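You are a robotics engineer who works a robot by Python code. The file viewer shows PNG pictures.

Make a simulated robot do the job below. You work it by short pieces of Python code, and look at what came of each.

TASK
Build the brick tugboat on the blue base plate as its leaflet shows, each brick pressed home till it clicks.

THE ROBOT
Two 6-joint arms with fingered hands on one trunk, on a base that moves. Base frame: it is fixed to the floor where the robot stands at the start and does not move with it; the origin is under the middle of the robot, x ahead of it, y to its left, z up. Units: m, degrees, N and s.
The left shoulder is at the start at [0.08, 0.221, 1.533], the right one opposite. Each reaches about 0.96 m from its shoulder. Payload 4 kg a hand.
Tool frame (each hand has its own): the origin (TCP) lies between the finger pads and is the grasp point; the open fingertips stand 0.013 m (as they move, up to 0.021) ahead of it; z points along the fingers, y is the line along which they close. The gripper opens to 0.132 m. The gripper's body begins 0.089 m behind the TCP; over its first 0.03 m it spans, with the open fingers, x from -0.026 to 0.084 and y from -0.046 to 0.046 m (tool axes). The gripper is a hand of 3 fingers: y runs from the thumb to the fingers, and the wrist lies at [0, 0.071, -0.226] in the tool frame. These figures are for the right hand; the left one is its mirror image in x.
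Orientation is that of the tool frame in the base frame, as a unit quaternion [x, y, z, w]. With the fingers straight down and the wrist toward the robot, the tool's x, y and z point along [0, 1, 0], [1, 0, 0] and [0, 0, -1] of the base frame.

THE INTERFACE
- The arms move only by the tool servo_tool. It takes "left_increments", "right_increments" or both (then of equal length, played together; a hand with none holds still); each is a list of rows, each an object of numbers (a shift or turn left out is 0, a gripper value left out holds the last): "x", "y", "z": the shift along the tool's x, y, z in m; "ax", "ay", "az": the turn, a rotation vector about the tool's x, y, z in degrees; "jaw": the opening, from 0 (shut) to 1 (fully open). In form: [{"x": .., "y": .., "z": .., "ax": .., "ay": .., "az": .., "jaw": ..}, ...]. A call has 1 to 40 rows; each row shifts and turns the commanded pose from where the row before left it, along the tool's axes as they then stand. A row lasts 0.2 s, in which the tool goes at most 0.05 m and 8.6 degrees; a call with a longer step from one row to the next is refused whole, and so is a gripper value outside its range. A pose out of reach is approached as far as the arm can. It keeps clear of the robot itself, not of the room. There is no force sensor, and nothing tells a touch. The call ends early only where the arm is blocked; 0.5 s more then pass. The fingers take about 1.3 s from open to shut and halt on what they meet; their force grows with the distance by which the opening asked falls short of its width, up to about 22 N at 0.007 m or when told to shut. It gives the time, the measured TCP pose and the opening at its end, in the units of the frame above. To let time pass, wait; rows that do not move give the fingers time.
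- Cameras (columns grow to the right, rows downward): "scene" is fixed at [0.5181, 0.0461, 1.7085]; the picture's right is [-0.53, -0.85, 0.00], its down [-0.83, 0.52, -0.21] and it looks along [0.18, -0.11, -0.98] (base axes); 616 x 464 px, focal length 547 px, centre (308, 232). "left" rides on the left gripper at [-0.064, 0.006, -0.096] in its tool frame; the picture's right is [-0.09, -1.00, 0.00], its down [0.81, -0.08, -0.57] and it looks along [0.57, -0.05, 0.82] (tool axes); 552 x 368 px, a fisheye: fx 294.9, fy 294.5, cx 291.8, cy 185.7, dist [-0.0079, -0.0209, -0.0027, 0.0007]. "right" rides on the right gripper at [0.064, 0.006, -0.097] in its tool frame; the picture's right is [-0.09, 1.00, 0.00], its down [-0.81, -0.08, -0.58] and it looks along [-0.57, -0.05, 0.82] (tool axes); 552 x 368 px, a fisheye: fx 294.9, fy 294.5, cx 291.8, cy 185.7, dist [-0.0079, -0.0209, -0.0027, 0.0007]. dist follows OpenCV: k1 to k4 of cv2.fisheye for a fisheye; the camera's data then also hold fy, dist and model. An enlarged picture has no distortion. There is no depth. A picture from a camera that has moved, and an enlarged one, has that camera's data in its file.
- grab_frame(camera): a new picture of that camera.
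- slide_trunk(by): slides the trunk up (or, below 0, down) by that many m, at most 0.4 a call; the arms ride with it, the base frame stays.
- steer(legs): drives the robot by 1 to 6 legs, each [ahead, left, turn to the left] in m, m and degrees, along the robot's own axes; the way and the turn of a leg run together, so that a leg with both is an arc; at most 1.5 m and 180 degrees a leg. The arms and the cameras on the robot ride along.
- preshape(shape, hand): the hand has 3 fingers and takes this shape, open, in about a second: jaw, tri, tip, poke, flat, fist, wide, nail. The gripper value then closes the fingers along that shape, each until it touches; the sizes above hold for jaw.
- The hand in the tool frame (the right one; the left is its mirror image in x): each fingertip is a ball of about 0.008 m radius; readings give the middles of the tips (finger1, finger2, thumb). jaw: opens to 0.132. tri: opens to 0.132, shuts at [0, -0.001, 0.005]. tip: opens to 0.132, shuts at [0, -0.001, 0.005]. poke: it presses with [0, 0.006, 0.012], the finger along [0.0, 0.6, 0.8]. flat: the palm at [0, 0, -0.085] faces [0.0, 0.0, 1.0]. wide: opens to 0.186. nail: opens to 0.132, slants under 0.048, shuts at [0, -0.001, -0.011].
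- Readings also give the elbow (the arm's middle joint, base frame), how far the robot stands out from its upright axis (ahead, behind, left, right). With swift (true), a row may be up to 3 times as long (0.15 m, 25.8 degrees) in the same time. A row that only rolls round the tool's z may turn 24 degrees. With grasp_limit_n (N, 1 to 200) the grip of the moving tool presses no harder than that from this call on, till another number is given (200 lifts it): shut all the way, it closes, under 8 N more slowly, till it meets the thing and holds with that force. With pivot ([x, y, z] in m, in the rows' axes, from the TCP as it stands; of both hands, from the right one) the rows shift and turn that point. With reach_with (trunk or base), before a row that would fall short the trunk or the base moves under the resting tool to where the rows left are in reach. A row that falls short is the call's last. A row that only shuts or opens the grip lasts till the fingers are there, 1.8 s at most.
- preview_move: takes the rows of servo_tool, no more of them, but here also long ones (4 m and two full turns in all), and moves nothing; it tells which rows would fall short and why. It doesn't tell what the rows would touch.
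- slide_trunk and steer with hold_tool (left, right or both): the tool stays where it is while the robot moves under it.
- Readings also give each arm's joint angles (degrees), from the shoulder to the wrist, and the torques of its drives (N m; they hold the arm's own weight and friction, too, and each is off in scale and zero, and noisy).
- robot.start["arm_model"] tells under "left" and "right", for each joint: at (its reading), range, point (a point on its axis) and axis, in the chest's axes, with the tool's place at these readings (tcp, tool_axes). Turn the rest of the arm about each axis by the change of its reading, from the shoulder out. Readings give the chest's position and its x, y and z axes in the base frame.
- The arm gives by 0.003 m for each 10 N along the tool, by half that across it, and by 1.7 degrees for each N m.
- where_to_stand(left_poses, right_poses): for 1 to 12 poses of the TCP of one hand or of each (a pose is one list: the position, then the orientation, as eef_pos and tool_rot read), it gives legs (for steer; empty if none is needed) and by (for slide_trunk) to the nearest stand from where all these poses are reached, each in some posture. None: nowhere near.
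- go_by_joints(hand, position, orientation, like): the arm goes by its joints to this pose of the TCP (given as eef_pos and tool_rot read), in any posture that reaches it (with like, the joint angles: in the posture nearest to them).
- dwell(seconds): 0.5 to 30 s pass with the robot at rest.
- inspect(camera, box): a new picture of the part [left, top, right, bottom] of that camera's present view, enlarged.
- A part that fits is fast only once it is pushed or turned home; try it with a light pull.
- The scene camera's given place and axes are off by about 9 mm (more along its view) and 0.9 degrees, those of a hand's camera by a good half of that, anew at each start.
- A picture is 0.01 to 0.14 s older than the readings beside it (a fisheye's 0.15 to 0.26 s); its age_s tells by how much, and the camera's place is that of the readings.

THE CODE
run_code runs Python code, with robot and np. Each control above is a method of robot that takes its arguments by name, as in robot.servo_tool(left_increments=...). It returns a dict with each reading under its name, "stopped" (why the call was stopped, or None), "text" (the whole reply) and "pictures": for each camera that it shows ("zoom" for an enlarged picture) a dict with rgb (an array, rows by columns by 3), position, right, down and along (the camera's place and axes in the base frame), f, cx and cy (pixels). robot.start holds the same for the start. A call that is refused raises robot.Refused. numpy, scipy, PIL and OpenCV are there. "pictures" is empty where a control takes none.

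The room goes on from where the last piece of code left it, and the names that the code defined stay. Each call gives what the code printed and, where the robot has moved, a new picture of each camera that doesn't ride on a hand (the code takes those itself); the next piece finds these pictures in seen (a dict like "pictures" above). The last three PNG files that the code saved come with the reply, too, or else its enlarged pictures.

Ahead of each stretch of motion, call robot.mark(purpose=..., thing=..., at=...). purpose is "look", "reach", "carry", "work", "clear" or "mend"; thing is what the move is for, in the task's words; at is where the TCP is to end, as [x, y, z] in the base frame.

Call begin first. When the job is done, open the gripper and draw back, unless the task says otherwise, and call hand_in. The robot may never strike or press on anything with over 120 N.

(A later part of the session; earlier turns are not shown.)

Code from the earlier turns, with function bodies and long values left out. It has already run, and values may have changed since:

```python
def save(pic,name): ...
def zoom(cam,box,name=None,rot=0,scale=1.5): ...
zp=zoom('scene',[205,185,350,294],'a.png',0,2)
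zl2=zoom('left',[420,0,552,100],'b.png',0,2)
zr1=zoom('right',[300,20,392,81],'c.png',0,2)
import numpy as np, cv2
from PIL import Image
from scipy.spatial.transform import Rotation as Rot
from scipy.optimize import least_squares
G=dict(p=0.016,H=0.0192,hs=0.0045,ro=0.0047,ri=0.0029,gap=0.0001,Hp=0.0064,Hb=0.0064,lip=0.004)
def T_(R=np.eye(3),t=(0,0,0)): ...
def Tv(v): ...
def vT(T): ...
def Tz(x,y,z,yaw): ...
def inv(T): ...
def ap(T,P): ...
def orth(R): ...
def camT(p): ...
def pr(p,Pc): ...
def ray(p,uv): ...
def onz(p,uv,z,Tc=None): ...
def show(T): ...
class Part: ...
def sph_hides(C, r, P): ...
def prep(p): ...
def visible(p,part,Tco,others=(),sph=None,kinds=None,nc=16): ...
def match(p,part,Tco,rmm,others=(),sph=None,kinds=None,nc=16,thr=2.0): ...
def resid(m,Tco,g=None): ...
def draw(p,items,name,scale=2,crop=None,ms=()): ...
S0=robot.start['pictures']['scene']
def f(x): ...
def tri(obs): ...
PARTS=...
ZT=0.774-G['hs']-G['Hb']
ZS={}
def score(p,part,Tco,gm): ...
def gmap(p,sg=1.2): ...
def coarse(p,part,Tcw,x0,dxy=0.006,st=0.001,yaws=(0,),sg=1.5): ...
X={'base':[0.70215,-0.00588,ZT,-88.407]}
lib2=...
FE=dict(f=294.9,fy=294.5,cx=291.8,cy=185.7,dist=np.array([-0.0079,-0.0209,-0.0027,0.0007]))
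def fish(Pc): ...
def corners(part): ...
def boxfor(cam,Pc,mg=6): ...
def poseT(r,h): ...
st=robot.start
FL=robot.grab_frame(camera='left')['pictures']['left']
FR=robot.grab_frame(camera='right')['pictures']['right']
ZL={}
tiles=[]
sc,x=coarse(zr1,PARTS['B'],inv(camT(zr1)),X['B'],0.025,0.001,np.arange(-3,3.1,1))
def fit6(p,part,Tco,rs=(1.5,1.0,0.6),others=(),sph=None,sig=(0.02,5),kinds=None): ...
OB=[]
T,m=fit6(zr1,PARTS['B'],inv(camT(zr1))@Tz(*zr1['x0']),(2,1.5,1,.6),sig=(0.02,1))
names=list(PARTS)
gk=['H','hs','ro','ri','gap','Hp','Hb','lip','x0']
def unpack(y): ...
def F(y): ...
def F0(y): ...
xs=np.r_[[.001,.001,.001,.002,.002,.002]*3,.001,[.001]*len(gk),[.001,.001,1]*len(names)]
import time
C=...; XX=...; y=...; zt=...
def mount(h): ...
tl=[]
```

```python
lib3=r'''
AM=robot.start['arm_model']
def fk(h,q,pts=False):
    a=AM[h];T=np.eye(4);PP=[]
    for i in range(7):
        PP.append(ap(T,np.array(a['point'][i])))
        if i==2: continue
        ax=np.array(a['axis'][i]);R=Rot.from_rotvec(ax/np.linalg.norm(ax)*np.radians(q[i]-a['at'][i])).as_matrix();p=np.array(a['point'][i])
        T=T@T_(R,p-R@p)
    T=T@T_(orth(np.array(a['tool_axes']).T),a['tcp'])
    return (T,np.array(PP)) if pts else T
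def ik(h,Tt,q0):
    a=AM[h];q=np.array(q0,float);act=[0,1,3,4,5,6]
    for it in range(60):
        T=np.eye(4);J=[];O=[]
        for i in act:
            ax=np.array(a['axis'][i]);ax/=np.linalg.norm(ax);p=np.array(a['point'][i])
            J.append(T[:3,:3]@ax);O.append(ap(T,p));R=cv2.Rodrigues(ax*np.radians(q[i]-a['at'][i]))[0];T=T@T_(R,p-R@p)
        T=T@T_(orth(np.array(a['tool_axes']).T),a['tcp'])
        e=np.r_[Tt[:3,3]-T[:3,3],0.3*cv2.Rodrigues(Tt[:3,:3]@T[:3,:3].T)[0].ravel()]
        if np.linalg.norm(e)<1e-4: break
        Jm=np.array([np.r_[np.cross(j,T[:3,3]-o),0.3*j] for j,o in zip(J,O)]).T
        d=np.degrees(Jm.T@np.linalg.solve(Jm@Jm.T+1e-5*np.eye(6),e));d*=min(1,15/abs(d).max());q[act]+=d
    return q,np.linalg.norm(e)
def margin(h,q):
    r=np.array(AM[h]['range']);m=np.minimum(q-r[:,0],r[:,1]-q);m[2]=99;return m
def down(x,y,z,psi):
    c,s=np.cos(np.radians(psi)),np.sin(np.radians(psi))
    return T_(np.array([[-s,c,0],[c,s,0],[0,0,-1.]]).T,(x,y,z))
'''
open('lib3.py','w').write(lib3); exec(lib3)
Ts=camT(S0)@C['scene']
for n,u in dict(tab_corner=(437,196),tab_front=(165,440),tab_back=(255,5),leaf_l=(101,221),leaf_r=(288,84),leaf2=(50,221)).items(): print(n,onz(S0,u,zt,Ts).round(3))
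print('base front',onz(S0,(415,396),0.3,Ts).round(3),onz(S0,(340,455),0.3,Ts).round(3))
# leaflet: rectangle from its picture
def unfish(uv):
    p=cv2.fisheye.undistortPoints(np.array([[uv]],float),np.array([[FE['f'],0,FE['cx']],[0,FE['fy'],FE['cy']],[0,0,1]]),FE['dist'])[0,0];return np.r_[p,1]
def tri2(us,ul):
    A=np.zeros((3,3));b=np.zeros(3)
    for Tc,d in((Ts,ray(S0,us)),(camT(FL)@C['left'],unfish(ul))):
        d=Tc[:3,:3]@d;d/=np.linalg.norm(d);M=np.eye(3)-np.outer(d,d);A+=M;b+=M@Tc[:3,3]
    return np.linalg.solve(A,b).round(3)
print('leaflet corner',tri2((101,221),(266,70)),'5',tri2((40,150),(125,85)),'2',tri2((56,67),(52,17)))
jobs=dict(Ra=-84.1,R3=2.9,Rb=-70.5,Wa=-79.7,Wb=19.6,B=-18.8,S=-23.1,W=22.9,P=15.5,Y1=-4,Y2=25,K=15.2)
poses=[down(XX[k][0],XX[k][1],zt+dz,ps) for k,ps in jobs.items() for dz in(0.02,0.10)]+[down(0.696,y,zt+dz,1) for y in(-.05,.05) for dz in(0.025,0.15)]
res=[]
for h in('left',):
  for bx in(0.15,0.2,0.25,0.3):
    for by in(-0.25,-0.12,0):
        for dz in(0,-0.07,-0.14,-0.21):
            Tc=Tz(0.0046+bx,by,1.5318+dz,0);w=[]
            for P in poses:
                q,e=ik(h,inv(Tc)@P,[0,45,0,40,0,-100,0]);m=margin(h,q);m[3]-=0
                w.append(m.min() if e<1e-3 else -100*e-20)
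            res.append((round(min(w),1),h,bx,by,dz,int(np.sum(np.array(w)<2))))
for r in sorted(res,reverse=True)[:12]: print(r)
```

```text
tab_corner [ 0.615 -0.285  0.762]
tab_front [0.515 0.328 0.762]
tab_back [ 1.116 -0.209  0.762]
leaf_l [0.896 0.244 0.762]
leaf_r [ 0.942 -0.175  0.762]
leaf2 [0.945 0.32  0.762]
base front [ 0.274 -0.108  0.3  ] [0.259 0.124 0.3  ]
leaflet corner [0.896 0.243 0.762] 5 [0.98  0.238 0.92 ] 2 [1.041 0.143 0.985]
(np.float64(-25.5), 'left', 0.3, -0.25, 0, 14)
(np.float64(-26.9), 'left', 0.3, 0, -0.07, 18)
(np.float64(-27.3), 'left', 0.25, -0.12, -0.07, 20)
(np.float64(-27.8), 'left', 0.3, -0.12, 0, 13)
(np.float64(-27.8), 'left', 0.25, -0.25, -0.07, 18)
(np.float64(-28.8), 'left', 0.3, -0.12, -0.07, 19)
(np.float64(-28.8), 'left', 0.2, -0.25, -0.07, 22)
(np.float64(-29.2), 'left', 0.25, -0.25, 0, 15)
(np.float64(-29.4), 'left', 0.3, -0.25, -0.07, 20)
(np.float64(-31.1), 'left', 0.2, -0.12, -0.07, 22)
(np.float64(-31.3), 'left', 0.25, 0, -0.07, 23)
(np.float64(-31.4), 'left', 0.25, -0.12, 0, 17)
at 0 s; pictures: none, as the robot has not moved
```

```python
lib4=r'''
def armzero(h):
    a=AM[h];T,PP=fk(h,np.zeros(7),True)
    W=PP[5];return dict(S=PP[1],E=PP[3],W=W,T=T,w=inv(T)[:3,:3]@W+inv(T)[:3,3])
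def axes(h,q):
    a=AM[h];R=np.eye(3);out=[]
    for i in range(7):
        ax=np.array(a['axis'][i],float)
        if i==2: out.append(ax);continue
        ax/=np.linalg.norm(ax);out.append(R@ax);R=R@Rot.from_rotvec(ax*np.radians(q[i]-a['at'][i])).as_matrix()
    return np.array(out)
AZ={h:armzero(h) for h in('left','right')}
for h in AZ: AZ[h]['ax']=axes(h,np.zeros(7))
'''
exec(lib4)
for h in AZ:
    print(h,{k:np.round(v,4).tolist() for k,v in AZ[h].items()})
```

```text
left {'S': [0.0742, 0.2209, 0.0004], 'E': [0.1136, 0.2209, -0.3745], 'W': [0.077, 0.2209, -0.7166], 'T': [[0.0002, 0.7636, 0.6457, 0.1687], [1.0, -0.0, -0.0002, 0.2208], [-0.0002, 0.6457, -0.7636, -0.9345], [0.0, 0.0, 0.0, 1.0]], 'w': [0.0001, 0.0707, -0.2256], 'ax': [[-0.0038, 0.0001, 1.0], [-0.0001, -1.0, 0.0001], [0.0, 0.0, 0.0], [-0.0001, -1.0, 0.0001], [-0.0039, 0.0001, 1.0], [-0.0002, -1.0, 0.0001], [-0.0038, 0.0001, 1.0]]}
right {'S': [0.0742, -0.2207, 0.0004], 'E': [0.1136, -0.2208, -0.3744], 'W': [0.077, -0.2207, -0.7166], 'T': [[-0.0, 0.7636, 0.6456, 0.1687], [1.0, 0.0, -0.0, -0.2207], [-0.0, 0.6456, -0.7636, -0.9346], [0.0, 0.0, 0.0, 1.0]], 'w': [0.0, 0.0708, -0.2257], 'ax': [[0.0038, -0.0001, -1.0], [-0.0, -1.0, 0.0], [0.0, 0.0, 0.0], [-0.0, -1.0, 0.0], [0.0038, -0.0001, -1.0], [-0.0, -1.0, 0.0], [0.0038, -0.0, -1.0]]}
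at 0 s; pictures: none, as the robot has not moved
```

```python
lib5=r'''
def rz(a):
    c,s=np.cos(a),np.sin(a);o=np.zeros(np.shape(a)+(3,3));o[...,0,0]=c;o[...,0,1]=-s;o[...,1,0]=s;o[...,1,1]=c;o[...,2,2]=1;return o
def ry(a):
    c,s=np.cos(a),np.sin(a);o=np.zeros(np.shape(a)+(3,3));o[...,0,0]=c;o[...,0,2]=s;o[...,2,0]=-s;o[...,2,2]=c;o[...,1,1]=1;return o
RT=Rot.from_euler('y',0.0038).as_matrix()
def aik(h,Ts,flip=False):
    # Ts (n,4,4) in level chest axes
    z=AZ[h];S=RT@z['S'];E=RT@z['E'];W0=RT@z['W'];R0=RT@z['T'][:3,:3]
    W=Ts[:,:3,:3]@z['w']+Ts[:,:3,3]-S
    az=np.arctan2(W[:,1],W[:,0]);r=np.hypot(W[:,0],W[:,1]);d=np.hypot(r,W[:,2])
    u=E-S;f=W0-E;l1=np.hypot(u[0],u[2]);l2=np.hypot(f[0],f[2]);a1=np.arctan2(u[0],-u[2]);a2=np.arctan2(f[0],-f[2])
    c=(d*d-l1*l1-l2*l2)/(2*l1*l2);b=np.arccos(np.clip(c,-1,1))
    A=np.arctan2(r,-W[:,2])-np.arctan2(l2*np.sin(b),l1+l2*np.cos(b))
    q2=A-a1;q4=b+a1-a2
    M=np.swapaxes(rz(az)@ry(-(q2+q4)),1,2)@Ts[:,:3,:3]@R0.T
    # M=rz(a)ry(t)rz(g), t=-q6
    t=np.arccos(np.clip(M[:,2,2],-1,1));al=np.arctan2(M[:,1,2],M[:,0,2]);ga=np.arctan2(M[:,2,1],-M[:,2,0])
    if flip: t=-t;al=(al+2*np.pi)%(2*np.pi)-np.pi;ga=(ga+2*np.pi)%(2*np.pi)-np.pi
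    sg=1 if h=='left' else -1
    q=np.degrees(np.c_[sg*az,q2,0*az,q4,sg*al,-t,sg*ga])
    return q,l1+l2-d
RNG=np.array(AM['left']['range'])
def marg(h,Ts,flip=False):
    q,sl=aik(h,Ts,flip);m=np.minimum(q-RNG[:,0],RNG[:,1]-q);m[:,2]=99
    m[:,3]=np.minimum(m[:,3],sl*1000-5)
    return np.minimum(m.min(1),abs(q[:,5])-5),q
'''
open('lib5.py','w').write(lib4+lib5);exec(lib5)
Tc0=Tz(0.0046,0,1.5318,0)
for h in('left','right'): print(aik(h,(inv(Tc0)@poseT(st,h))[None])[0].round(1),st[h+'_joint angles'])
# map: margin over radial distance and relative yaw, for some heights
for hh in(0.5,0.4,0.3,0.2):
    print('shoulder above wrist',hh)
    for ps in(0,30,60,90,120,150,165,180):
        Ts=np.array([down(0.074+r,0.2209,-hh-0.2256,ps) for r in np.arange(0.3,0.8,0.05)])
        print(ps,np.round(np.maximum(marg('left',Ts)[0],-9)).astype(int),np.round(np.maximum(marg('left',Ts,True)[0],-9)).astype(int))
```

```text
[[ 0.000e+00  3.790e+01  0.000e+00  5.420e+01  1.000e-01 -1.034e+02
  -0.000e+00]] [0.0, 36.6, 0.0, 56.7, 0.0, -104.6, 0.0]
[[   1.9   51.4   -0.    20.4   -1.3 -111.9   -2.1]] [1.9, 47.3, 0.0, 28.9, -1.3, -116.1, -2.0]
shoulder above wrist 0.5
0 [ 0  2  7 -6 -9 -9 -9 -9 -9 -9] [-9 -9 -9 -9 -9 -9 -9 -9 -9 -9]
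30 [ 4  5  9  0 -9 -9 -9 -9 -9 -9] [ 1  1  1  0 -9 -9 -9 -9 -9 -9]
60 [13 15 18 17 -9 -9 -9 -9 -9 -9] [13 14 15 15 -9 -9 -9 -9 -9 -9]
90 [28 29 31 35  6 -9 -9 -9 -9 -9] [23 23 24 24  6 -9 -9 -9 -9 -9]
120 [47 48 50 52 31 -4 -9 -9 -9 -9] [26 25 26 26 28 -4 -9 -9 -9 -9]
150 [41 41 41 39 37 16 -9 -9 -9 -9] [18 16 16 16 17 16 -9 -9 -9 -9]
165 [24 22 21 21 22 22 -9 -9 -9 -9] [ 5  4  3  3  4  6 -9 -9 -9 -9]
180 [-8 -8 -8 -8 -8 -8 -9 -9 -9 -9] [-9 -9 -9 -9 -9 -9 -9 -9 -9 -9]
shoulder above wrist 0.4
0 [-9 -9 -9 -9 -2 -9 -9 -9 -9 -9] [-9 -9 -9 -9 -9 -9 -9 -9 -9 -9]
30 [-9 -9 -9 -6  1 -9 -9 -9 -9 -9] [-9 -9 -9 -6  1 -9 -9 -9 -9 -9]
60 [-2 -1  1  4  9  5 -9 -9 -9 -9] [-2 -1  1  4  9  5 -9 -9 -9 -9]
90 [15 16 17 20 23 28 -8 -9 -9 -9] [15 16 17 20 23 24 -8 -9 -9 -9]
120 [35 35 36 38 40 44 22 -9 -9 -9] [23 22 22 22 22 23 22 -9 -9 -9]
150 [36 36 34 34 34 35 37  4 -9 -9] [12 10 10  9  9 10 12  4 -9 -9]
165 [17 15 14 14 14 15 16 10 -9 -9] [ 0 -1 -2 -2 -2 -2 -1  2 -9 -9]
180 [-8 -8 -8 -8 -8 -8 -8 -8 -9 -9] [-9 -9 -9 -9 -9 -9 -9 -9 -9 -9]
shoulder above wrist 0.3
0 [-9 -9 -9 -9 -9 -9 -9 -9 -9 -9] [-9 -9 -9 -9 -9 -9 -9 -9 -9 -9]
30 [-9 -9 -9 -9 -9 -9 -9 -9 -9 -9] [-9 -9 -9 -9 -9 -9 -9 -9 -9 -9]
60 [-9 -9 -9 -9 -6 -1  8 -9 -9 -9] [-9 -9 -9 -9 -6 -1  8 -9 -9 -9]
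90 [ 2  3  5  7 10 14 19 -3 -9 -9] [ 2  3  5  7 10 14 19 -3 -9 -9]
120 [21 22 23 25 27 30 35 30 -9 -9] [21 22 21 21 20 20 21 22 -9 -9]
150 [19 26 27 26 27 27 29 31 10 -9] [ 8  7  7  7  6  6  7  8 10 -9]
165 [12 11 10 10 10 10 11 12 15 -9] [-3 -3 -4 -4 -4 -4 -4 -3 -2 -9]
180 [-8 -8 -8 -8 -8 -8 -8 -8 -8 -9] [-9 -9 -9 -9 -9 -9 -9 -9 -9 -9]
shoulder above wrist 0.2
0 [-9 -9 -9 -9 -9 -9 -9 -9 -9 -9] [-9 -9 -9 -9 -9 -9 -9 -9 -9 -9]
30 [-9 -9 -9 -9 -9 -9 -9 -9 -9 -9] [-9 -9 -9 -9 -9 -9 -9 -9 -9 -9]
60 [-9 -9 -9 -9 -9 -9 -7  0 -9 -9] [-9 -9 -9 -9 -9 -9 -7  0 -9 -9]
90 [-9 -9 -7 -4 -1  3  7 14 -9 -9] [-9 -9 -7 -4 -1  3  7 14 -9 -9]
120 [ 7  8  9 12 14 18 22 28 19 -9] [ 7  8  9 12 14 18 20 20 19 -9]
150 [ 6 13 20 20 21 21 23 24 27 -2] [ 6  7  6  6  5  5  5  5  6 -2]
165 [ 5  7  6  6  7  7  8  9 10  6] [-4 -4 -4 -5 -5 -5 -5 -5 -4 -3]
180 [-8 -8 -8 -8 -8 -8 -8 -8 -8 -8] [-9 -9 -9 -9 -9 -9 -9 -9 -9 -9]
at 0 s; pictures: none, as the robot has not moved
```

```python
# place: u centre, level, brick yaw offset in the plate frame
PL=dict(Ra=(5,0,90),R3=(7.5,0,0),Rb=(3,0,90),Wa=(5,1,90),Wb=(8,1,0),B=(7,2,0),S=(9,2,0),W=(7,3,0),P=(7.5,4,0),Y1=(3,1,0),Y2=(3,2,0),K=(3,3,0))
def Tloc(k):
    u,l,a=PL[k];return Tz((u-6)*0.016,0,G['Hb']+l*G['H'],a)
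TB=Tz(*XX['base'])
opts={}
for k in PL:
    Tp=TB@Tloc(k);yp=XX['base'][3]+PL[k][2];per=360 if k=='S' else 90 if PARTS[k].nx==2 else 180
    o=[]
    for pp in ([181.1,1.1]+([91.1,-88.9] if k in('Ra','Wa') else [])):
        for d in np.arange(-360,361,per):
            dl=XX[k][3]-yp+d
            if abs(dl)>125: continue
            P=[]
            for t in np.linspace(0,1,7):
                P.append(down(XX[k][0]*(1-t)+Tp[0,3]*t,XX[k][1]*(1-t)+Tp[1,3]*t,(zt+0.07)*(1-t)+(Tp[2,3]+0.06)*t,pp+dl*(1-t)))
            P+=[down(XX[k][0],XX[k][1],zt+0.015,pp+dl),down(Tp[0,3],Tp[1,3],Tp[2,3]+0.015,pp)]
            o.append((pp,pp+dl,np.array(P)))
    opts[k]=o
def evalstand(h,bx,by,dz):
    Ti=inv(Tz(0.0046+bx,by,1.5318+dz,0));out={}
    for k in opts:
        b=(-999,)
        for pp,pk,P in opts[k]:
            m,q=marg(h,Ti@P);v=m.min()-(100 if abs(np.diff(q[:7,6])).max()>100 else 0)
            if v>b[0]: b=(round(v,1),round(pp),round(pk))
        out[k]=b
    return out
res=[];res2=[]
for bx in(0.15,0.2,0.24,0.28):
  for by in np.arange(-0.2,0.25,0.05):
    for dz in(-0.08,-0.12,-0.16,-0.2,-0.24):
        L=evalstand('left',bx,by,dz);Rr=evalstand('right',bx,by,dz)
        res.append((min(v[0] for v in L.values()),'left',bx,round(by,2),dz,L));res.append((min(v[0] for v in Rr.values()),'right',bx,round(by,2),dz,Rr))
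        res2.append((min(max(L[k][0],Rr[k][0]) for k in L),bx,round(by,2),dz,{k:('L',)+L[k] if L[k][0]>Rr[k][0] else ('R',)+Rr[k] for k in L}))
def fm(d): return ' '.join('%s:%s'%(k,','.join(str(x) for x in v)) for k,v in d.items())
for r in sorted(res,key=lambda r:-r[0])[:6]: print(r[:5],fm(r[5]))
for bx in(0.15,0.2,0.24,0.28):
  for r in sorted([r for r in res2 if r[1]==bx],key=lambda r:-r[0])[:2]: print(r[:4],fm(r[4]))
```

```text
(np.float64(-1.0), 'right', 0.28, np.float64(0.1), -0.2) Ra:0.7,181,96 R3:9.7,181,183 Rb:7.0,181,109 Wa:8.0,181,100 Wb:1.9,181,200 B:-1.0,181,71 S:4.1,181,157 W:8.6,181,113 P:6.6,181,195 Y1:-0.6,181,86 Y2:13.6,181,205 K:13.4,181,105
(np.float64(-4.0), 'right', 0.28, np.float64(0.05), -0.24) Ra:-4.0,181,96 R3:15.6,181,183 Rb:-1.4,181,109 Wa:1.4,181,100 Wb:6.4,181,200 B:3.0,181,161 S:10.2,181,157 W:13.3,181,113 P:11.2,181,195 Y1:1.9,181,176 Y2:16.2,181,205 K:4.5,181,105
(np.float64(-4.5), 'right', 0.24, np.float64(0.1), -0.24) Ra:0.7,181,96 R3:6.0,181,183 Rb:4.5,181,109 Wa:7.0,181,100 Wb:-0.9,181,200 B:-4.1,181,161 S:1.4,181,157 W:5.1,181,113 P:3.4,181,195 Y1:-4.5,181,86 Y2:9.4,181,205 K:10.1,181,105
(np.float64(-4.5), 'right', 0.28, np.float64(0.15), -0.12) Ra:10.9,181,96 R3:1.7,181,183 Rb:0.3,181,109 Wa:10.2,181,100 Wb:-3.6,181,200 B:2.7,181,71 S:-4.5,181,157 W:2.3,181,113 P:0.2,181,195 Y1:15.0,181,86 Y2:11.8,181,205 K:14.6,181,105
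(np.float64(-4.8), 'right', 0.28, np.float64(0.15), -0.16) Ra:6.6,181,96 R3:0.9,181,183 Rb:10.2,181,109 Wa:8.7,181,100 Wb:-3.9,181,200 B:1.8,181,71 S:-4.8,181,157 W:1.4,181,113 P:-0.5,181,195 Y1:9.9,181,86 Y2:10.2,181,205 K:12.7,181,105
(np.float64(-5.1), 'right', 0.28, np.float64(0.15), -0.2) Ra:1.7,181,96 R3:0.1,181,183 Rb:4.9,181,109 Wa:7.2,181,100 Wb:-4.3,181,200 B:0.9,181,71 S:-5.1,181,157 W:0.5,181,113 P:-1.3,181,195 Y1:4.9,181,86 Y2:8.8,181,205 K:10.8,181,105
(np.float64(-4.4), 0.15, np.float64(0.15), -0.24) Ra:R,-3.9,91,186 R3:L,26.7,181,183 Rb:L,-0.3,181,289 Wa:R,1.4,181,100 Wb:L,34.0,181,200 B:R,-2.7,181,71 S:L,-4.4,181,157 W:R,-2.9,181,113 P:L,26.9,181,195 Y1:L,15.2,181,176 Y2:L,27.3,181,205 K:R,4.1,181,105
(np.float64(-5.3), 0.15, np.float64(0.1), -0.2) Ra:R,-1.8,91,186 R3:L,23.8,181,183 Rb:L,-3.1,181,289 Wa:R,-5.3,-89,-170 Wb:L,33.9,181,200 B:R,1.9,181,71 S:R,0.1,181,157 W:R,3.6,181,113 P:L,25.7,181,195 Y1:L,26.1,181,176 Y2:L,24.9,181,205 K:R,10.9,181,105
(np.float64(2.0), 0.2, np.float64(-0.0), -0.2) Ra:L,6.2,181,276 R3:R,18.8,181,183 Rb:L,2.0,181,289 Wa:R,5.5,181,100 Wb:L,26.2,181,200 B:L,23.4,181,161 S:R,14.1,181,157 W:R,16.7,181,113 P:R,14.9,181,195 Y1:L,17.5,181,176 Y2:R,18.0,181,205 K:L,15.5,181,195
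(np.float64(0.6), 0.2, np.float64(-0.1), -0.24) Ra:L,4.4,181,276 R3:R,26.2,181,183 Rb:L,3.7,181,289 Wa:L,0.6,181,280 Wb:R,16.7,181,200 B:R,24.2,181,161 S:R,21.2,181,157 W:R,17.2,181,113 P:R,20.7,181,195 Y1:R,20.1,181,176 Y2:L,1.5,181,205 K:L,2.2,181,195
(np.float64(3.6), 0.24, np.float64(-0.1), -0.16) Ra:L,10.0,181,276 R3:R,33.1,181,183 Rb:L,7.5,181,289 Wa:L,5.5,181,280 Wb:R,22.7,181,200 B:R,31.6,181,161 S:R,26.9,181,157 W:R,21.9,181,113 P:R,13.2,181,195 Y1:R,27.7,181,176 Y2:L,3.6,181,295 K:R,7.6,181,105
(np.float64(3.5), 0.24, np.float64(-0.0), -0.16) Ra:L,6.3,181,276 R3:R,23.7,181,183 Rb:L,3.5,181,289 Wa:R,14.3,181,100 Wb:L,30.5,181,200 B:L,28.4,181,161 S:R,18.4,181,157 W:R,21.2,181,113 P:R,19.2,181,195 Y1:L,22.2,181,176 Y2:R,22.4,181,205 K:L,19.9,181,195
(np.float64(6.1), 0.28, np.float64(-0.1), -0.12) Ra:L,11.7,181,276 R3:R,35.0,181,183 Rb:L,11.3,181,289 Wa:L,6.1,181,280 Wb:R,27.6,181,200 B:R,34.3,181,161 S:R,24.8,181,157 W:R,22.6,181,113 P:R,9.6,181,195 Y1:R,34.3,181,176 Y2:L,7.8,181,295 K:R,9.4,181,105
(np.float64(5.8), 0.28, np.float64(-0.0), -0.12) Ra:L,7.4,181,276 R3:R,30.0,181,183 Rb:L,5.8,181,289 Wa:R,14.9,181,100 Wb:L,34.9,181,200 B:L,34.5,181,161 S:R,24.0,181,157 W:R,26.0,181,113 P:R,24.7,181,195 Y1:L,28.2,181,176 Y2:R,27.8,181,205 K:L,25.6,181,195
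at 0 s; pictures: none, as the robot has not moved
```

```python
lib6=r'''
def rows_of(Ts,jaw=None):
    out=[]
    for i in range(1,len(Ts)):
        v=vT(inv(Ts[i-1])@Ts[i]);r=dict(zip(['x','y','z','ax','ay','az'],[float(a) for a in np.r_[v[:3],np.degrees(v[3:])]]))
        if jaw is not None and jaw[i-1] is not None: r['jaw']=float(jaw[i-1])
        out.append(r)
    return out
def ease(n,a=0.25):
    t=(np.arange(n)+.5)/n;v=np.minimum(1,np.minimum(t,1-t)/a+0.12);return np.r_[0,np.cumsum(v)/v.sum()]
def maxstep(rows):
    A=np.array([[r.get(k,0) for k in['x','y','z','ax','ay','az']] for r in rows]);return np.linalg.norm(A[:,:3],axis=1).max().round(4),np.linalg.norm(A[:,3:],axis=1).max().round(2)
def brief(r,hs=('left','right')):
    print('t',r['t'],'stopped',r['stopped'],'chest',r['chest position'],'base',r['robot x, y, heading'])
    for h in hs: print(h,r[h+'_eef_pos'],r[h+'_tool_rot'],'w',r[h+'_gripper_width'],'q',r[h+'_joint angles'],'tq',r[h+'_joint torques'])
'''
open('lib6.py','w').write(lib6);exec(lib6)
BX,DZ=0.24,-0.15
Tc1=Tz(0.0046+BX,0,1.5318+DZ,0)
for h,P in(('left',down(0.83,0.10,0.87,-90)),('left',down(0.854,0.096,0.85,-84)),('left',down(0.854,0.096,0.78,-84)),('left',down(0.828,0.244,0.85,-70.5)),('left',down(0.828,0.244,0.78,-70.5)),('left',down(0.5925,0.144,0.85,-177)),('left',down(0.5925,0.144,0.78,-177)),('right',down(0.76,-0.27,0.90,105)),('right',down(0.864,-0.03,0.85,100)),('right',down(0.695,-0.223,0.85,161)),('right',down(0.6835,-0.144,0.85,176))):
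    m,q=marg(h,(inv(Tc1)@P)[None]);print(h,P[:3,3],m.round(1),q.round(0))
goal={'left':down(0.835,0.10,0.875,-88),'right':down(0.76,-0.27,0.90,105)}
n=18;RW={}
for h in goal:
    Tg=inv(Tc1)@goal[h];q1=aik(h,Tg[None])[0][0];q0=np.array(st[h+'_joint angles'],float);q0[5]=max(q0[5],-114)
    T0=poseT(st,h);Te=Tc0@Tg;Ps=[]
    d0=vT(inv(Tc0@fk(h,q0))@T0);d1=vT(inv(Tc0@fk(h,q1))@Te)
    for s_ in ease(n): Ps.append(Tc0@fk(h,q0+(q1-q0)*s_)@Tv(d0*(1-s_)+d1*s_))
    RW[h]=rows_of(Ps,[0.7]*n);print(h,maxstep(RW[h]),np.array([P[:3,3] for P in Ps[::3]]).round(3).tolist())
r=robot.preview_move(left_increments=RW['left'],right_increments=RW['right']);print(r['text'])
```

```text
left [0.83 0.1  0.87] [3.] [[ -21.   27.   -0.   75.  -40. -112.  -82.]]
left [0.854 0.096 0.85 ] [5.] [[ -20.   32.   -0.   62.  -38. -110.  -73.]]
left [0.854 0.096 0.78 ] [15.8] [[-20.  35.  -0.  47. -36. -99. -64.]]
left [0.828 0.244 0.85 ] [2.4] [[  -5.   25.   -0.   75.  -39. -113.  -77.]]
left [0.828 0.244 0.78 ] [11.8] [[  -5.   25.   -0.   62.  -37. -103.  -69.]]
left [0.5925 0.144  0.85  ] [17.6] [[ -22.  -25.   -0.  129.  -17.  -68. -154.]]
left [0.5925 0.144  0.78  ] [21.8] [[ -22.  -25.   -0.  118.  -19.  -57. -150.]]
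right [ 0.76 -0.27  0.9 ] [13.8] [[  -3.    9.    0.  106.  -40. -101. -115.]]
right [ 0.864 -0.03   0.85 ] [13.] [[ -26.   36.    0.   57.  -39. -102.  -79.]]
right [ 0.695 -0.223  0.85 ] [15.] [[  -4.  -10.    0.  118.  -15.  -71. -157.]]
right [ 0.6835 -0.144   0.85  ] [11.8] [[ -16.  -11.    0.  119.  -13.  -70. -160.]]
left (np.float64(0.0139), np.float64(6.71)) [[0.729, 0.221, 1.002], [0.724, 0.203, 1.003], [0.706, 0.167, 1.005], [0.679, 0.137, 1.007], [0.646, 0.115, 1.012], [0.612, 0.103, 1.02], [0.595, 0.1, 1.025]]
right (np.float64(0.0219), np.float64(8.04)) [[0.637, -0.241, 0.96], [0.648, -0.236, 0.957], [0.653, -0.227, 0.962], [0.635, -0.224, 0.977], [0.598, -0.233, 1.0], [0.547, -0.255, 1.032], [0.52, -0.27, 1.05]]
every row is in reach
left fingertips at the last pose, as now bent (base frame): [[0.584, 0.025, 1.021], [0.608, 0.026, 1.021], [0.59, 0.175, 1.022]]
right fingertips at the last pose, as now bent (base frame): [[0.487, -0.201, 1.046], [0.51, -0.195, 1.046], [0.536, -0.342, 1.048]]
at 0 s; pictures: scene
```

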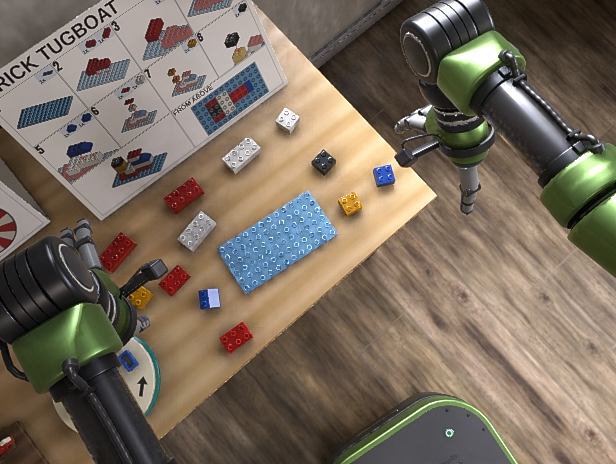

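```python
robot.mark(purpose='reach',thing='red 2x4 brick',at=[0.835,0.10,0.875])
LOG=[]
r=robot.servo_tool(left_increments=RW['left'],right_increments=RW['right']);brief(r);LOG.append(r);print(r['pictures'].keys())
F1={h:robot.grab_frame(camera=h)['pictures'][h] for h in('left','right')}
for h in F1: print(show(inv(poseT(r,h))@camT(F1[h])));print(show(inv(Tc0@inv(Tc1)@goal[h])@poseT(r,h)))
Image.fromarray(np.hstack([F1[h]['rgb'] for h in F1]).astype(np.uint8)).save('a.png')
```

```text
t 5.2 stopped None chest [0.0039, -0.0004, 1.532] base [-0.0018, -0.0024, 0.2]
left [0.5928, 0.0987, 1.0263] [1.0, 0.019, 0.001, -0.002] w 0.0903 q [-20.5, 27.2, 0.0, 75.3, -40.7, -114.0, -80.5] tq [0.25, 16.96, -0.89, 4.5, 0.07, -0.26, 0.32]
right [0.5181, -0.2696, 1.0524] [-0.131, 0.991, -0.003, -0.001] w 0.0946 q [-2.8, 8.2, 0.0, 107.1, -40.2, -101.6, -115.6] tq [-0.05, 10.87, -0.3, 6.21, -0.45, 0.04, 0.07]
dict_keys([])
xyz -63.95 5.08 -97.85 mm  rpy -35.17 0.04 -95.31
xyz -2.24 1.22 -1.30 mm  rpy 0.23 0.12 -0.18
xyz 65.89 5.73 -94.85 mm  rpy -35.17 0.10 95.30
xyz 1.73 0.88 -2.40 mm  rpy 0.33 0.16 -0.06
at 5 s; pictures: scene, a.png
```

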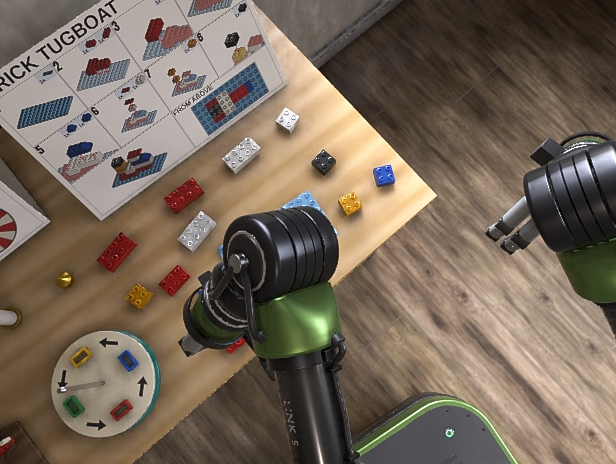

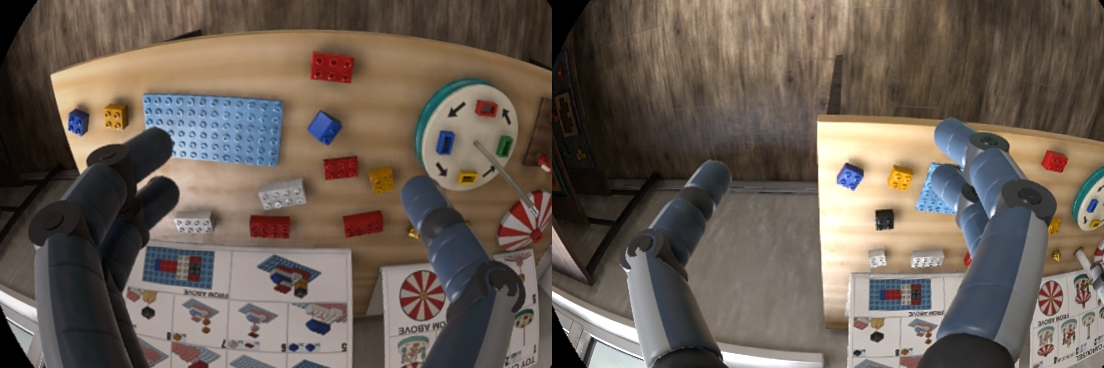

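```python
lib7=r'''
def jac_obs(m,T0,c=0.7,infl=2.0):
    r=resid(m,T0);J=np.zeros((len(r),6))
    for i in range(6):
        d=np.zeros(6);d[i]=1e-6;J[:,i]=(resid(m,T0@Tv(d))-r)/1e-6
    sc=np.maximum(0.45,0.07*m['pm'])     # px of expected edge error
    w=m['w']/sc/np.sqrt(1+(r/sc/1.5)**2)/infl/np.sqrt(max(1,len(r)/150))
    Q,R=np.linalg.qr(J*w[:,None]);return R,Q.T@(r*w)
class BA:
    def __init__(s): s.v={};s.pri={};s.obs=[];s.fac=[]
    def var(s,n,x,mu=None,sg=None):
        s.v[n]=np.array(x,float)
        if sg is not None: s.pri[n]=(np.array(x if mu is None else mu,float),np.array(sg,float))
    def solve(s,its=3,obs=None,free=None):
        obs=s.obs if obs is None else obs
        names=[n for n in s.v if free is None or n in free];off={};N=0
        for n in names: off[n]=N;N+=len(s.v[n])
        for it in range(its):
            H=np.zeros((N,N));b=np.zeros(N);cost=0
            def add(f,vs):
                r=f(s.v);vs=[n for n in vs if n in off]
                if not vs: return 0
                J=[];ix=[]
                for n in vs:
                    for i in range(len(s.v[n])):
                        x=s.v[n][i];s.v[n][i]=x+1e-6;J.append((f(s.v)-r)/1e-6);s.v[n][i]=x;ix.append(off[n]+i)
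                J=np.array(J);H[np.ix_(ix,ix)]+=J@J.T;b[ix]+=J@r;return r@r
            for o in obs:
                if o.get('m') is None or not any(n in off for n in o['vs']): continue
                T0=o.pop('T0') if 'T0' in o else o['f'](s.v)
                R,r0=jac_obs(o['m'],T0);Ti=inv(T0)
                cost+=add(lambda v:R@vT(Ti@o['f'](v))+r0,o['vs'])
            for f,vs in s.fac: cost+=add(f,vs)
            for n,(mu,sg) in s.pri.items():
                if n in off:
                    i=np.arange(len(mu))+off[n];H[i,i]+=1/sg**2;b[i]+=(s.v[n]-mu)/sg**2;cost+=(((s.v[n]-mu)/sg)**2).sum()
            H[np.arange(N),np.arange(N)]+=1e-3
            d=-np.linalg.solve(H,b)
            for n in names: s.v[n]+=d[off[n]:off[n]+len(s.v[n])]
        s.cov=np.linalg.inv(H);s.off=off;s.cost=cost
    def sd(s,n): i=np.arange(len(s.v[n]))+s.off[n];return np.sqrt(s.cov[i,i])
def Tobj(v,k): x=v[k];return Tz(x[0],x[1],v['zt'][0],x[2])
def Tcam(v,V):
    if V['cam']=='scene': return V['T']@Tv(v['scene'])
    return V['T']@MNI[V['cam']]@Tv(v[V['id']])@MN[V['cam']]@Tv(v[V['cam']])
def Ttool(v,V): return V['T']@MNI[V['cam']]@Tv(v[V['id']])
def camvars(V): return ['scene'] if V['cam']=='scene' else [V['cam'],V['id']]
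def newview(h,r,ref=None):
    fr=robot.grab_frame(camera=h)['pictures'][h]
    V=dict(cam=h,T=camT(fr),frame=fr,r=r,id='v%d'%len(VIEWS));VIEWS.append(V)
    ba.var(V['id'],np.zeros(6),sg=[SGT]*3+[SGR]*3);return V
def fingers(V):
    # spheres along the fingers, in the camera frame
    h=V['cam'];Tct=inv(MN[h]@Tv(ba.v[h]));Cs=[];Rs=[]
    for j,t in enumerate(V['r'][h+'_fingertips']):
        t=np.array(t);sg=np.sign(t[1]);w=abs(t[1])
        pts=np.array([t,t+[0,sg*0.002,-0.022],[t[0],sg*(0.045+0.35*w),-0.045],[t[0],sg*0.035,-0.095]]);rr=[.0095,.012,.014,.015]
        for a in np.linspace(0,3,19):
            i=min(int(a),2);f=a-i;Cs.append(pts[i]*(1-f)+pts[i+1]*f);Rs.append(rr[i]*(1-f)+rr[i+1]*f+(0.001 if j==2 else 0))
    return ap(Tct,np.array(Cs)),np.array(Rs)
def tableobs(V,k,p,T0=None,m=None):
    o=dict(V=V,k=k,p=p,part=PARTS[k],f=lambda v:inv(Tcam(v,V))@Tobj(v,VN.get(o['key'],o['key'])),vs=camvars(V)+[k,'zt'],m=m,key=k)
    if T0 is not None: o['T0']=T0
    ba.obs.append(o);return o
def rematch(obs,rmm):
    for o in obs:
        V=o['V'];oth=[(q,f(ba.v)) for q,f in o.get('others',[])]
        o['m']=match(o['p'],o['part'],o['f'](ba.v),rmm,oth,V.get('sph'))
        if o['m'] is not None and len(o['m']['idx'])<12: o['m']=None
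def sheet(obs,name,cols=4,sc=0.7):
    tl=[]
    for o in obs:
        im=draw(o['p'],[(o['part'],o['f'](ba.v))],None,1);t=np.zeros((552,616,3),np.uint8);t[:im.shape[0],:im.shape[1]]=im
        cv2.putText(t,'%s %s'%(o['k'],'-' if o['m'] is None else '%.2f n%d'%(np.median(abs(resid(o['m'],o['f'](ba.v)))),len(o['m']['idx']))),(5,25),0,0.8,(255,255,0),2);tl.append(cv2.resize(t,None,fx=sc,fy=sc,interpolation=cv2.INTER_AREA))
    cols=min(cols,len(tl))
    while len(tl)%cols: tl.append(tl[0]*0)
    Image.fromarray(np.vstack([np.hstack(tl[i:i+cols]) for i in range(0,len(tl),cols)])).save(name)
def survey(V,ks,dxy=0.007,minvis=0.45):
    new=[];V['sph']=fingers(V) if V['cam']!='scene' else None
    for k in ks:
        Tcw=inv(Tcam(ba.v,V));Tco=Tcw@Tobj(ba.v,k);P=ap(Tco,corners(PARTS[k]))
        if V['cam']!='scene':
            uv=fish(P.mean(0))[0]
            if not(10<uv[0]<542 and 10<uv[1]<358): continue
            if sph_hides(*V['sph'],ap(Tco,PARTS[k].feats()[0])).mean()>1-minvis: continue
        p=zoom(V['cam'],boxfor(V['cam'],P,8));x0=ba.v[k]
        sc,x=coarse(p,PARTS[k],Tcw,[x0[0],x0[1],ba.v['zt'][0],x0[2]],dxy,0.0007,(-1,0,1),1.5)
        T,m=fit6(p,PARTS[k],Tcw@Tz(*x),(1.3,0.9,0.6),sph=V['sph'],sig=(0.004,0.5))
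        new.append(tableobs(V,k,p,T,m))
    return new
'''
open('lib7.py','w').write(lib7);exec(lib7)
VN={};VIEWS=[];SGT=0.001;SGR=np.radians(0.1)
MN={'left':T_(Rot.from_euler('xyz',[-35.17,0.05,-95.31],degrees=True).as_matrix(),(-0.0642,0.0058,-0.0965)),'right':T_(Rot.from_euler('xyz',[-35.17,0.05,95.31],degrees=True).as_matrix(),(0.0642,0.0058,-0.0965))}
MNI={h:inv(MN[h]) for h in MN}
ba=BA()
ba.var('scene',vT(C['scene']),np.zeros(6),[.005,.005,.008]+[np.radians(.55)]*3)
for h in MN: ba.var(h,vT(C[h]),np.zeros(6),[.0035]*3+[np.radians(.33)]*3)
ba.var('zt',[zt])
for k in XX: ba.var(k,[XX[k][0],XX[k][1],XX[k][3]])
VS=dict(cam='scene',T=camT(S0))
V0={}
for h,fr in(('left',FL),('right',FR)):
    V0[h]=dict(cam=h,T=camT(fr),frame=fr,r=st,id='v%d'%len(VIEWS));VIEWS.append(V0[h]);ba.var(V0[h]['id'],np.zeros(6),sg=[SGT]*3+[SGR]*3)
for cam,k,p,T,m in OB:
    if cam=='scene' and k in('Y2','Rb'): continue
    tableobs(VS if cam=='scene' else V0[cam],k,p,None,m)
n0=survey(VS,['Y2','Rb'],0.002)
VL=newview('left',r);VR=newview('right',r)
n1=survey(VL,list(PARTS),0.012);n2=survey(VR,list(PARTS),0.014)
ba.solve(3);rematch(ba.obs,0.8);ba.solve(3)
sheet(n1+n2,'a.png',5,0.55)
def report():
    for c in('scene','left','right'): print(c,show(Tv(ba.v[c])),'sd',(ba.sd(c)*[1e3,1e3,1e3,57,57,57]).round(2))
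    print('zt',ba.v['zt'],ba.sd('zt'),'base',ba.v['base'],ba.sd('base'),'cost',ba.cost,len(ba.obs))
report()
for V in VIEWS: print(V['id'],V['cam'],show(Tv(ba.v[V['id']])),'| reading',show(inv(V['T']@MNI[V['cam']])@poseT(V['r'],V['cam'])))
```

```text
scene xyz -3.23 3.67 2.73 mm  rpy -0.18 -0.05 0.37 sd [1.   0.95 2.07 0.04 0.04 0.11]
left xyz 2.12 -4.27 6.07 mm  rpy 0.07 -0.65 -0.53 sd [0.94 1.21 1.93 0.08 0.09 0.11]
right xyz 6.37 2.61 -8.34 mm  rpy -0.04 0.22 -0.04 sd [0.9  1.42 1.8  0.09 0.11 0.12]
zt [0.76079363] [0.00209669] base [ 6.99389845e-01  4.96132358e-04 -8.87776650e+01] [0.00072279 0.00071544 0.11809633] cost 113.33325388490974 39
v0 left xyz 0.08 -0.11 0.41 mm  rpy 0.04 0.02 -0.03 | reading xyz -0.36 0.23 0.61 mm  rpy -0.06 0.06 -0.02
v1 right xyz -0.27 0.48 0.81 mm  rpy -0.08 0.00 0.00 | reading xyz -1.72 1.70 0.43 mm  rpy -0.06 0.01 -0.05
v2 left xyz -0.09 -0.07 0.20 mm  rpy -0.12 -0.01 0.03 | reading xyz -0.25 0.71 1.36 mm  rpy 0.01 -0.00 0.00
v3 right xyz 0.44 0.06 -1.49 mm  rpy 0.07 -0.00 -0.01 | reading xyz -1.68 -0.03 -1.65 mm  rpy 0.05 0.01 0.01
at 5 s; pictures: a.png
```

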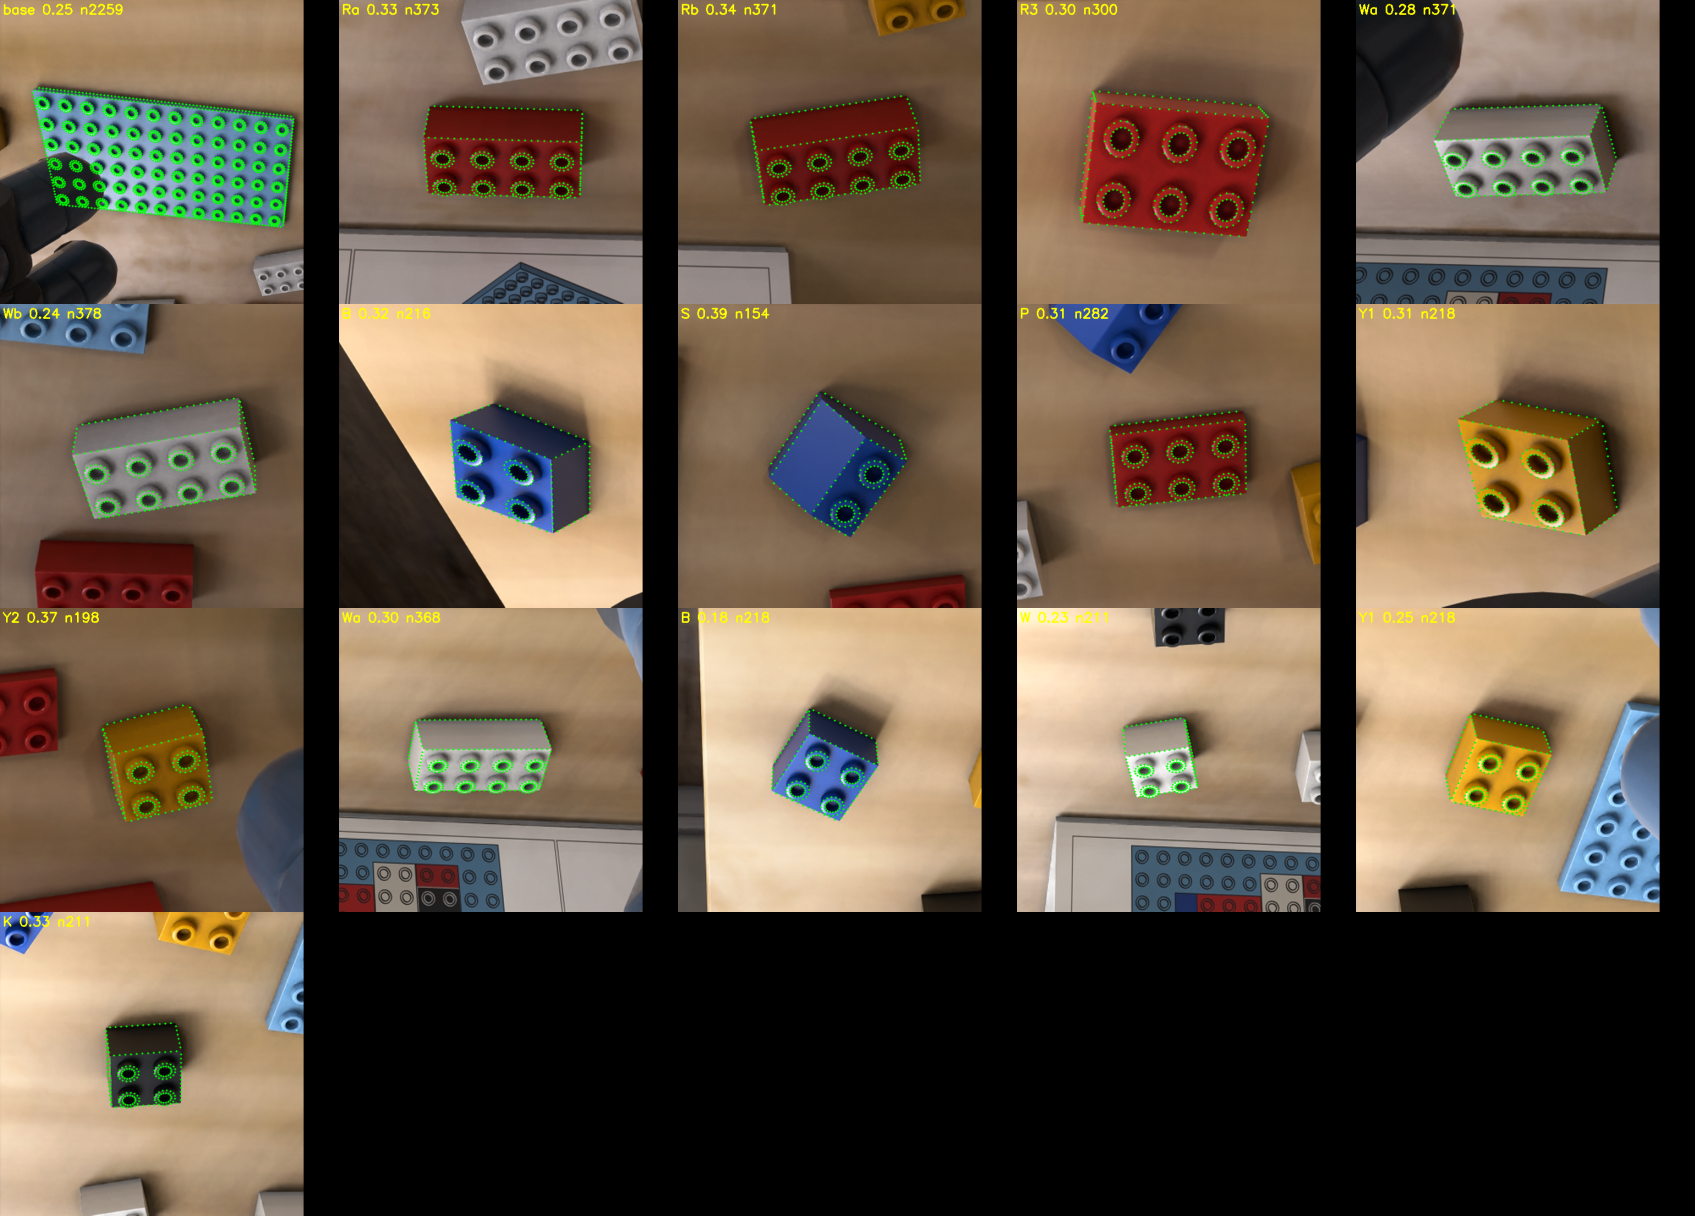

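```python
def addreading(V):
    Tr=poseT(V['r'],V['cam'])
    ba.fac.append((lambda v:(Ttool(v,V)[:3,3]-Tr[:3,3])/0.0011,[V['id']]))
for V in VIEWS: addreading(V)
def tipcirc(p,t,rad,col,im):
    d=t/np.linalg.norm(t);e1=np.cross(d,[0,1,0]);e1/=np.linalg.norm(e1);e2=np.cross(d,e1)
    for a in np.arange(0,6.28,.15):
        u=pr(p,t+rad*(np.cos(a)*e1+np.sin(a)*e2));cv2.circle(im,(int(u[0]),int(u[1])),1,col,-1)
tl=[];TIPP={}
for V in(VL,VR):
    h=V['cam'];tips=ap(inv(MN[h]@Tv(ba.v[h])),V['r'][h+'_fingertips']);uv=fish(tips);print(h,V['r'][h+'_fingertips'])
    for j in range(3):
        c=uv[j];p=zoom(h,[int(c[0]-36),int(c[1]-36),int(c[0]+36),int(c[1]+36)]);TIPP[h,j]=p
        im=np.asarray(p['rgb']).astype(np.uint8).copy();tipcirc(p,tips[j],0.008 if j<2 else 0.009,(0,255,0),im);tl.append(im)
Image.fromarray(np.vstack([np.hstack(tl[:3]),np.hstack(tl[3:])])).save('a.png')
```

```text
left [[-0.0122, 0.0535, 0.0055], [0.0121, 0.0541, 0.0054], [0.0001, -0.0556, 0.004]]
right [[0.0121, 0.0549, 0.0057], [-0.012, 0.0545, 0.0061], [-0.0004, -0.0554, 0.0054]]
at 5 s; pictures: a.png
```

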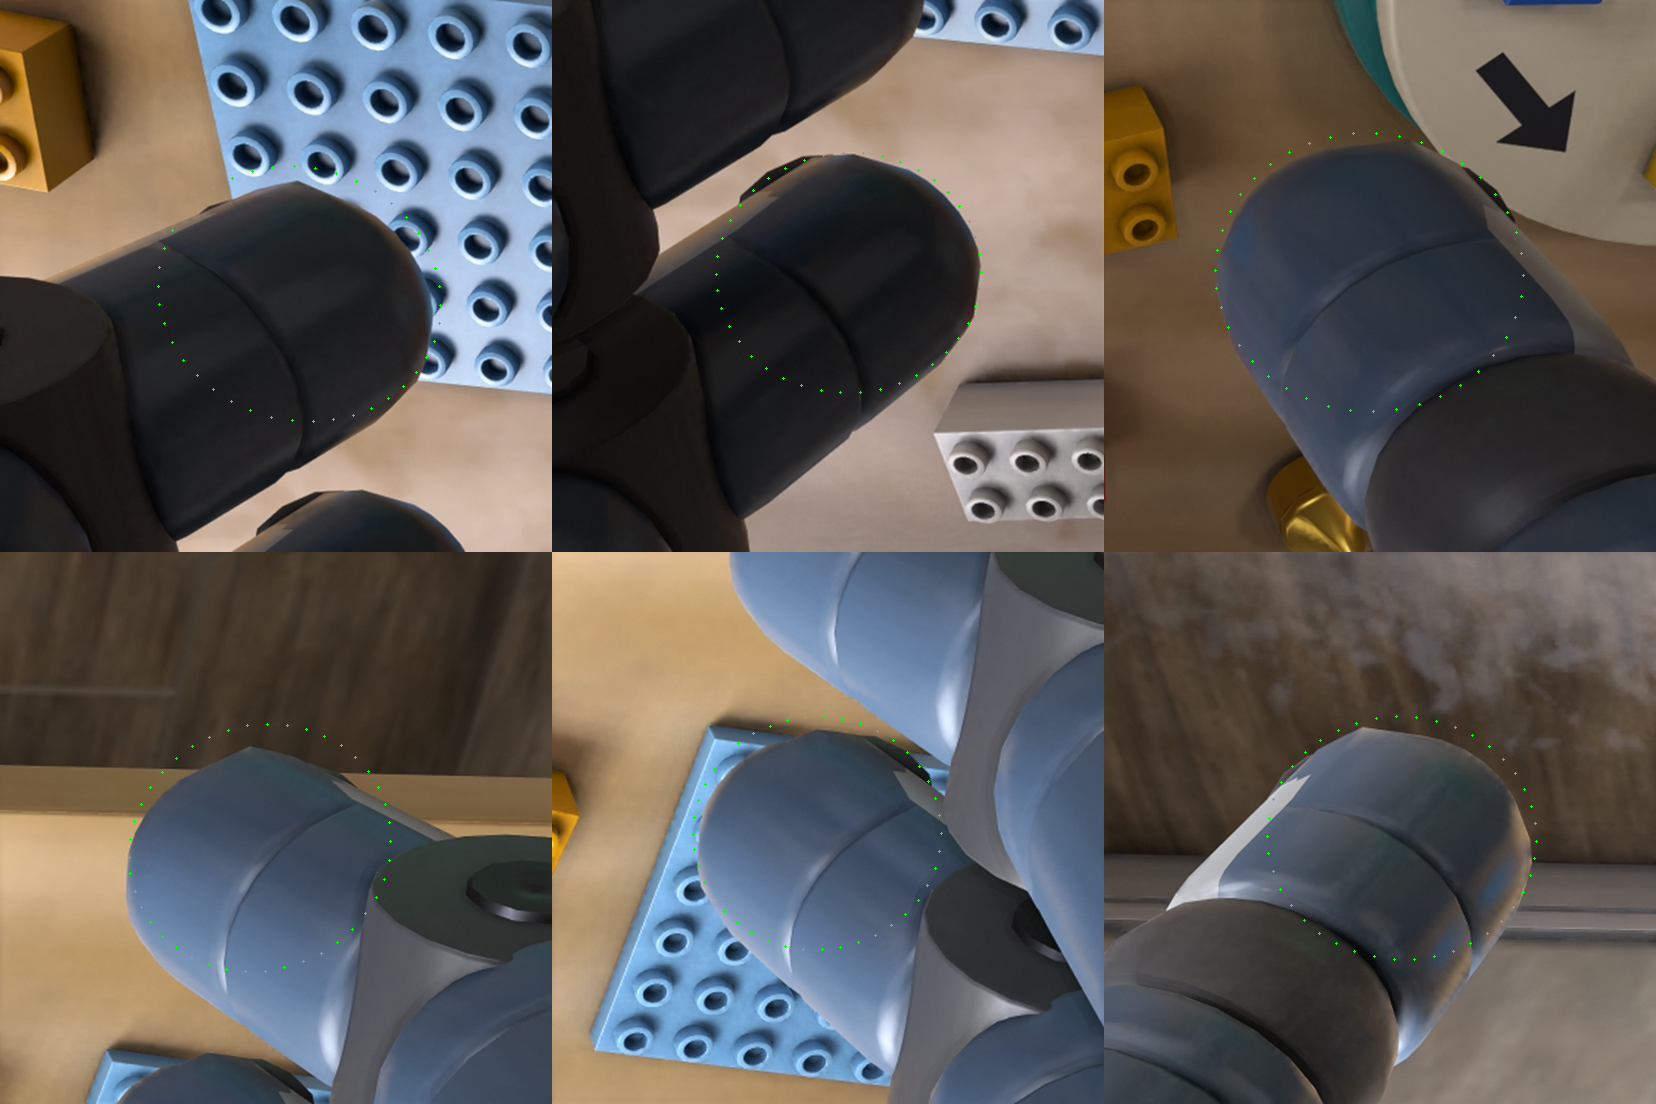

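```python
offs={('left',0):(-6,9),('left',1):(0,3),('left',2):(3,5),('right',0):(-5,12),('right',1):(2,8),('right',2):(-5,7)}
def addtip(V,j):
    h=V['cam'];p=TIPP[h,j];t=np.array(V['r'][h+'_fingertips'][j]);u=pr(p,ap(inv(MN[h]@Tv(ba.v[h])),t))+offs[h,j]
    ba.fac.append((lambda v:(pr(p,ap(inv(MN[h]@Tv(v[h])),t))-u)/9,[h]))
for V in(VL,VR):
    for j in range(3): addtip(V,j)
ba.solve(2);report()
robot.mark(purpose='reach',thing='red 2x4 brick',at=[0.835,0.10,0.875])
r=robot.steer(legs=[[0.24,0,0]]);brief(r)
```

```text
scene xyz -3.21 3.51 3.38 mm  rpy -0.17 -0.05 0.35 sd [0.75 0.74 0.6  0.04 0.04 0.08]
left xyz 2.15 -4.55 6.42 mm  rpy 0.07 -0.65 -0.54 sd [0.35 0.34 0.56 0.07 0.08 0.09]
right xyz 6.45 1.92 -8.13 mm  rpy -0.04 0.22 -0.06 sd [0.42 0.39 0.6  0.08 0.1  0.1 ]
zt [0.76021432] [0.00057685] base [ 6.99717848e-01  3.90753798e-04 -8.87588045e+01] [0.00044668 0.000423   0.08703696] cost 120.28852364825302 39
t 7.8 stopped None chest [0.2479, -0.0006, 1.533] base [0.2449, 0.0014, -0.1]
left [0.8385, 0.0975, 1.0253] [1.0, 0.018, 0.0, -0.001] w 0.0903 q [-20.6, 27.2, 0.0, 75.3, -40.7, -114.0, -80.5] tq [-0.78, 16.99, -0.83, 4.52, -0.08, -0.46, 0.28]
right [0.7616, -0.2725, 1.0515] [-0.129, 0.992, -0.002, -0.001] w 0.0946 q [-2.8, 8.2, 0.0, 107.2, -40.2, -101.6, -115.6] tq [-0.15, 9.07, -0.21, 6.25, -0.52, -0.01, -0.03]
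at 8 s; pictures: scene
```

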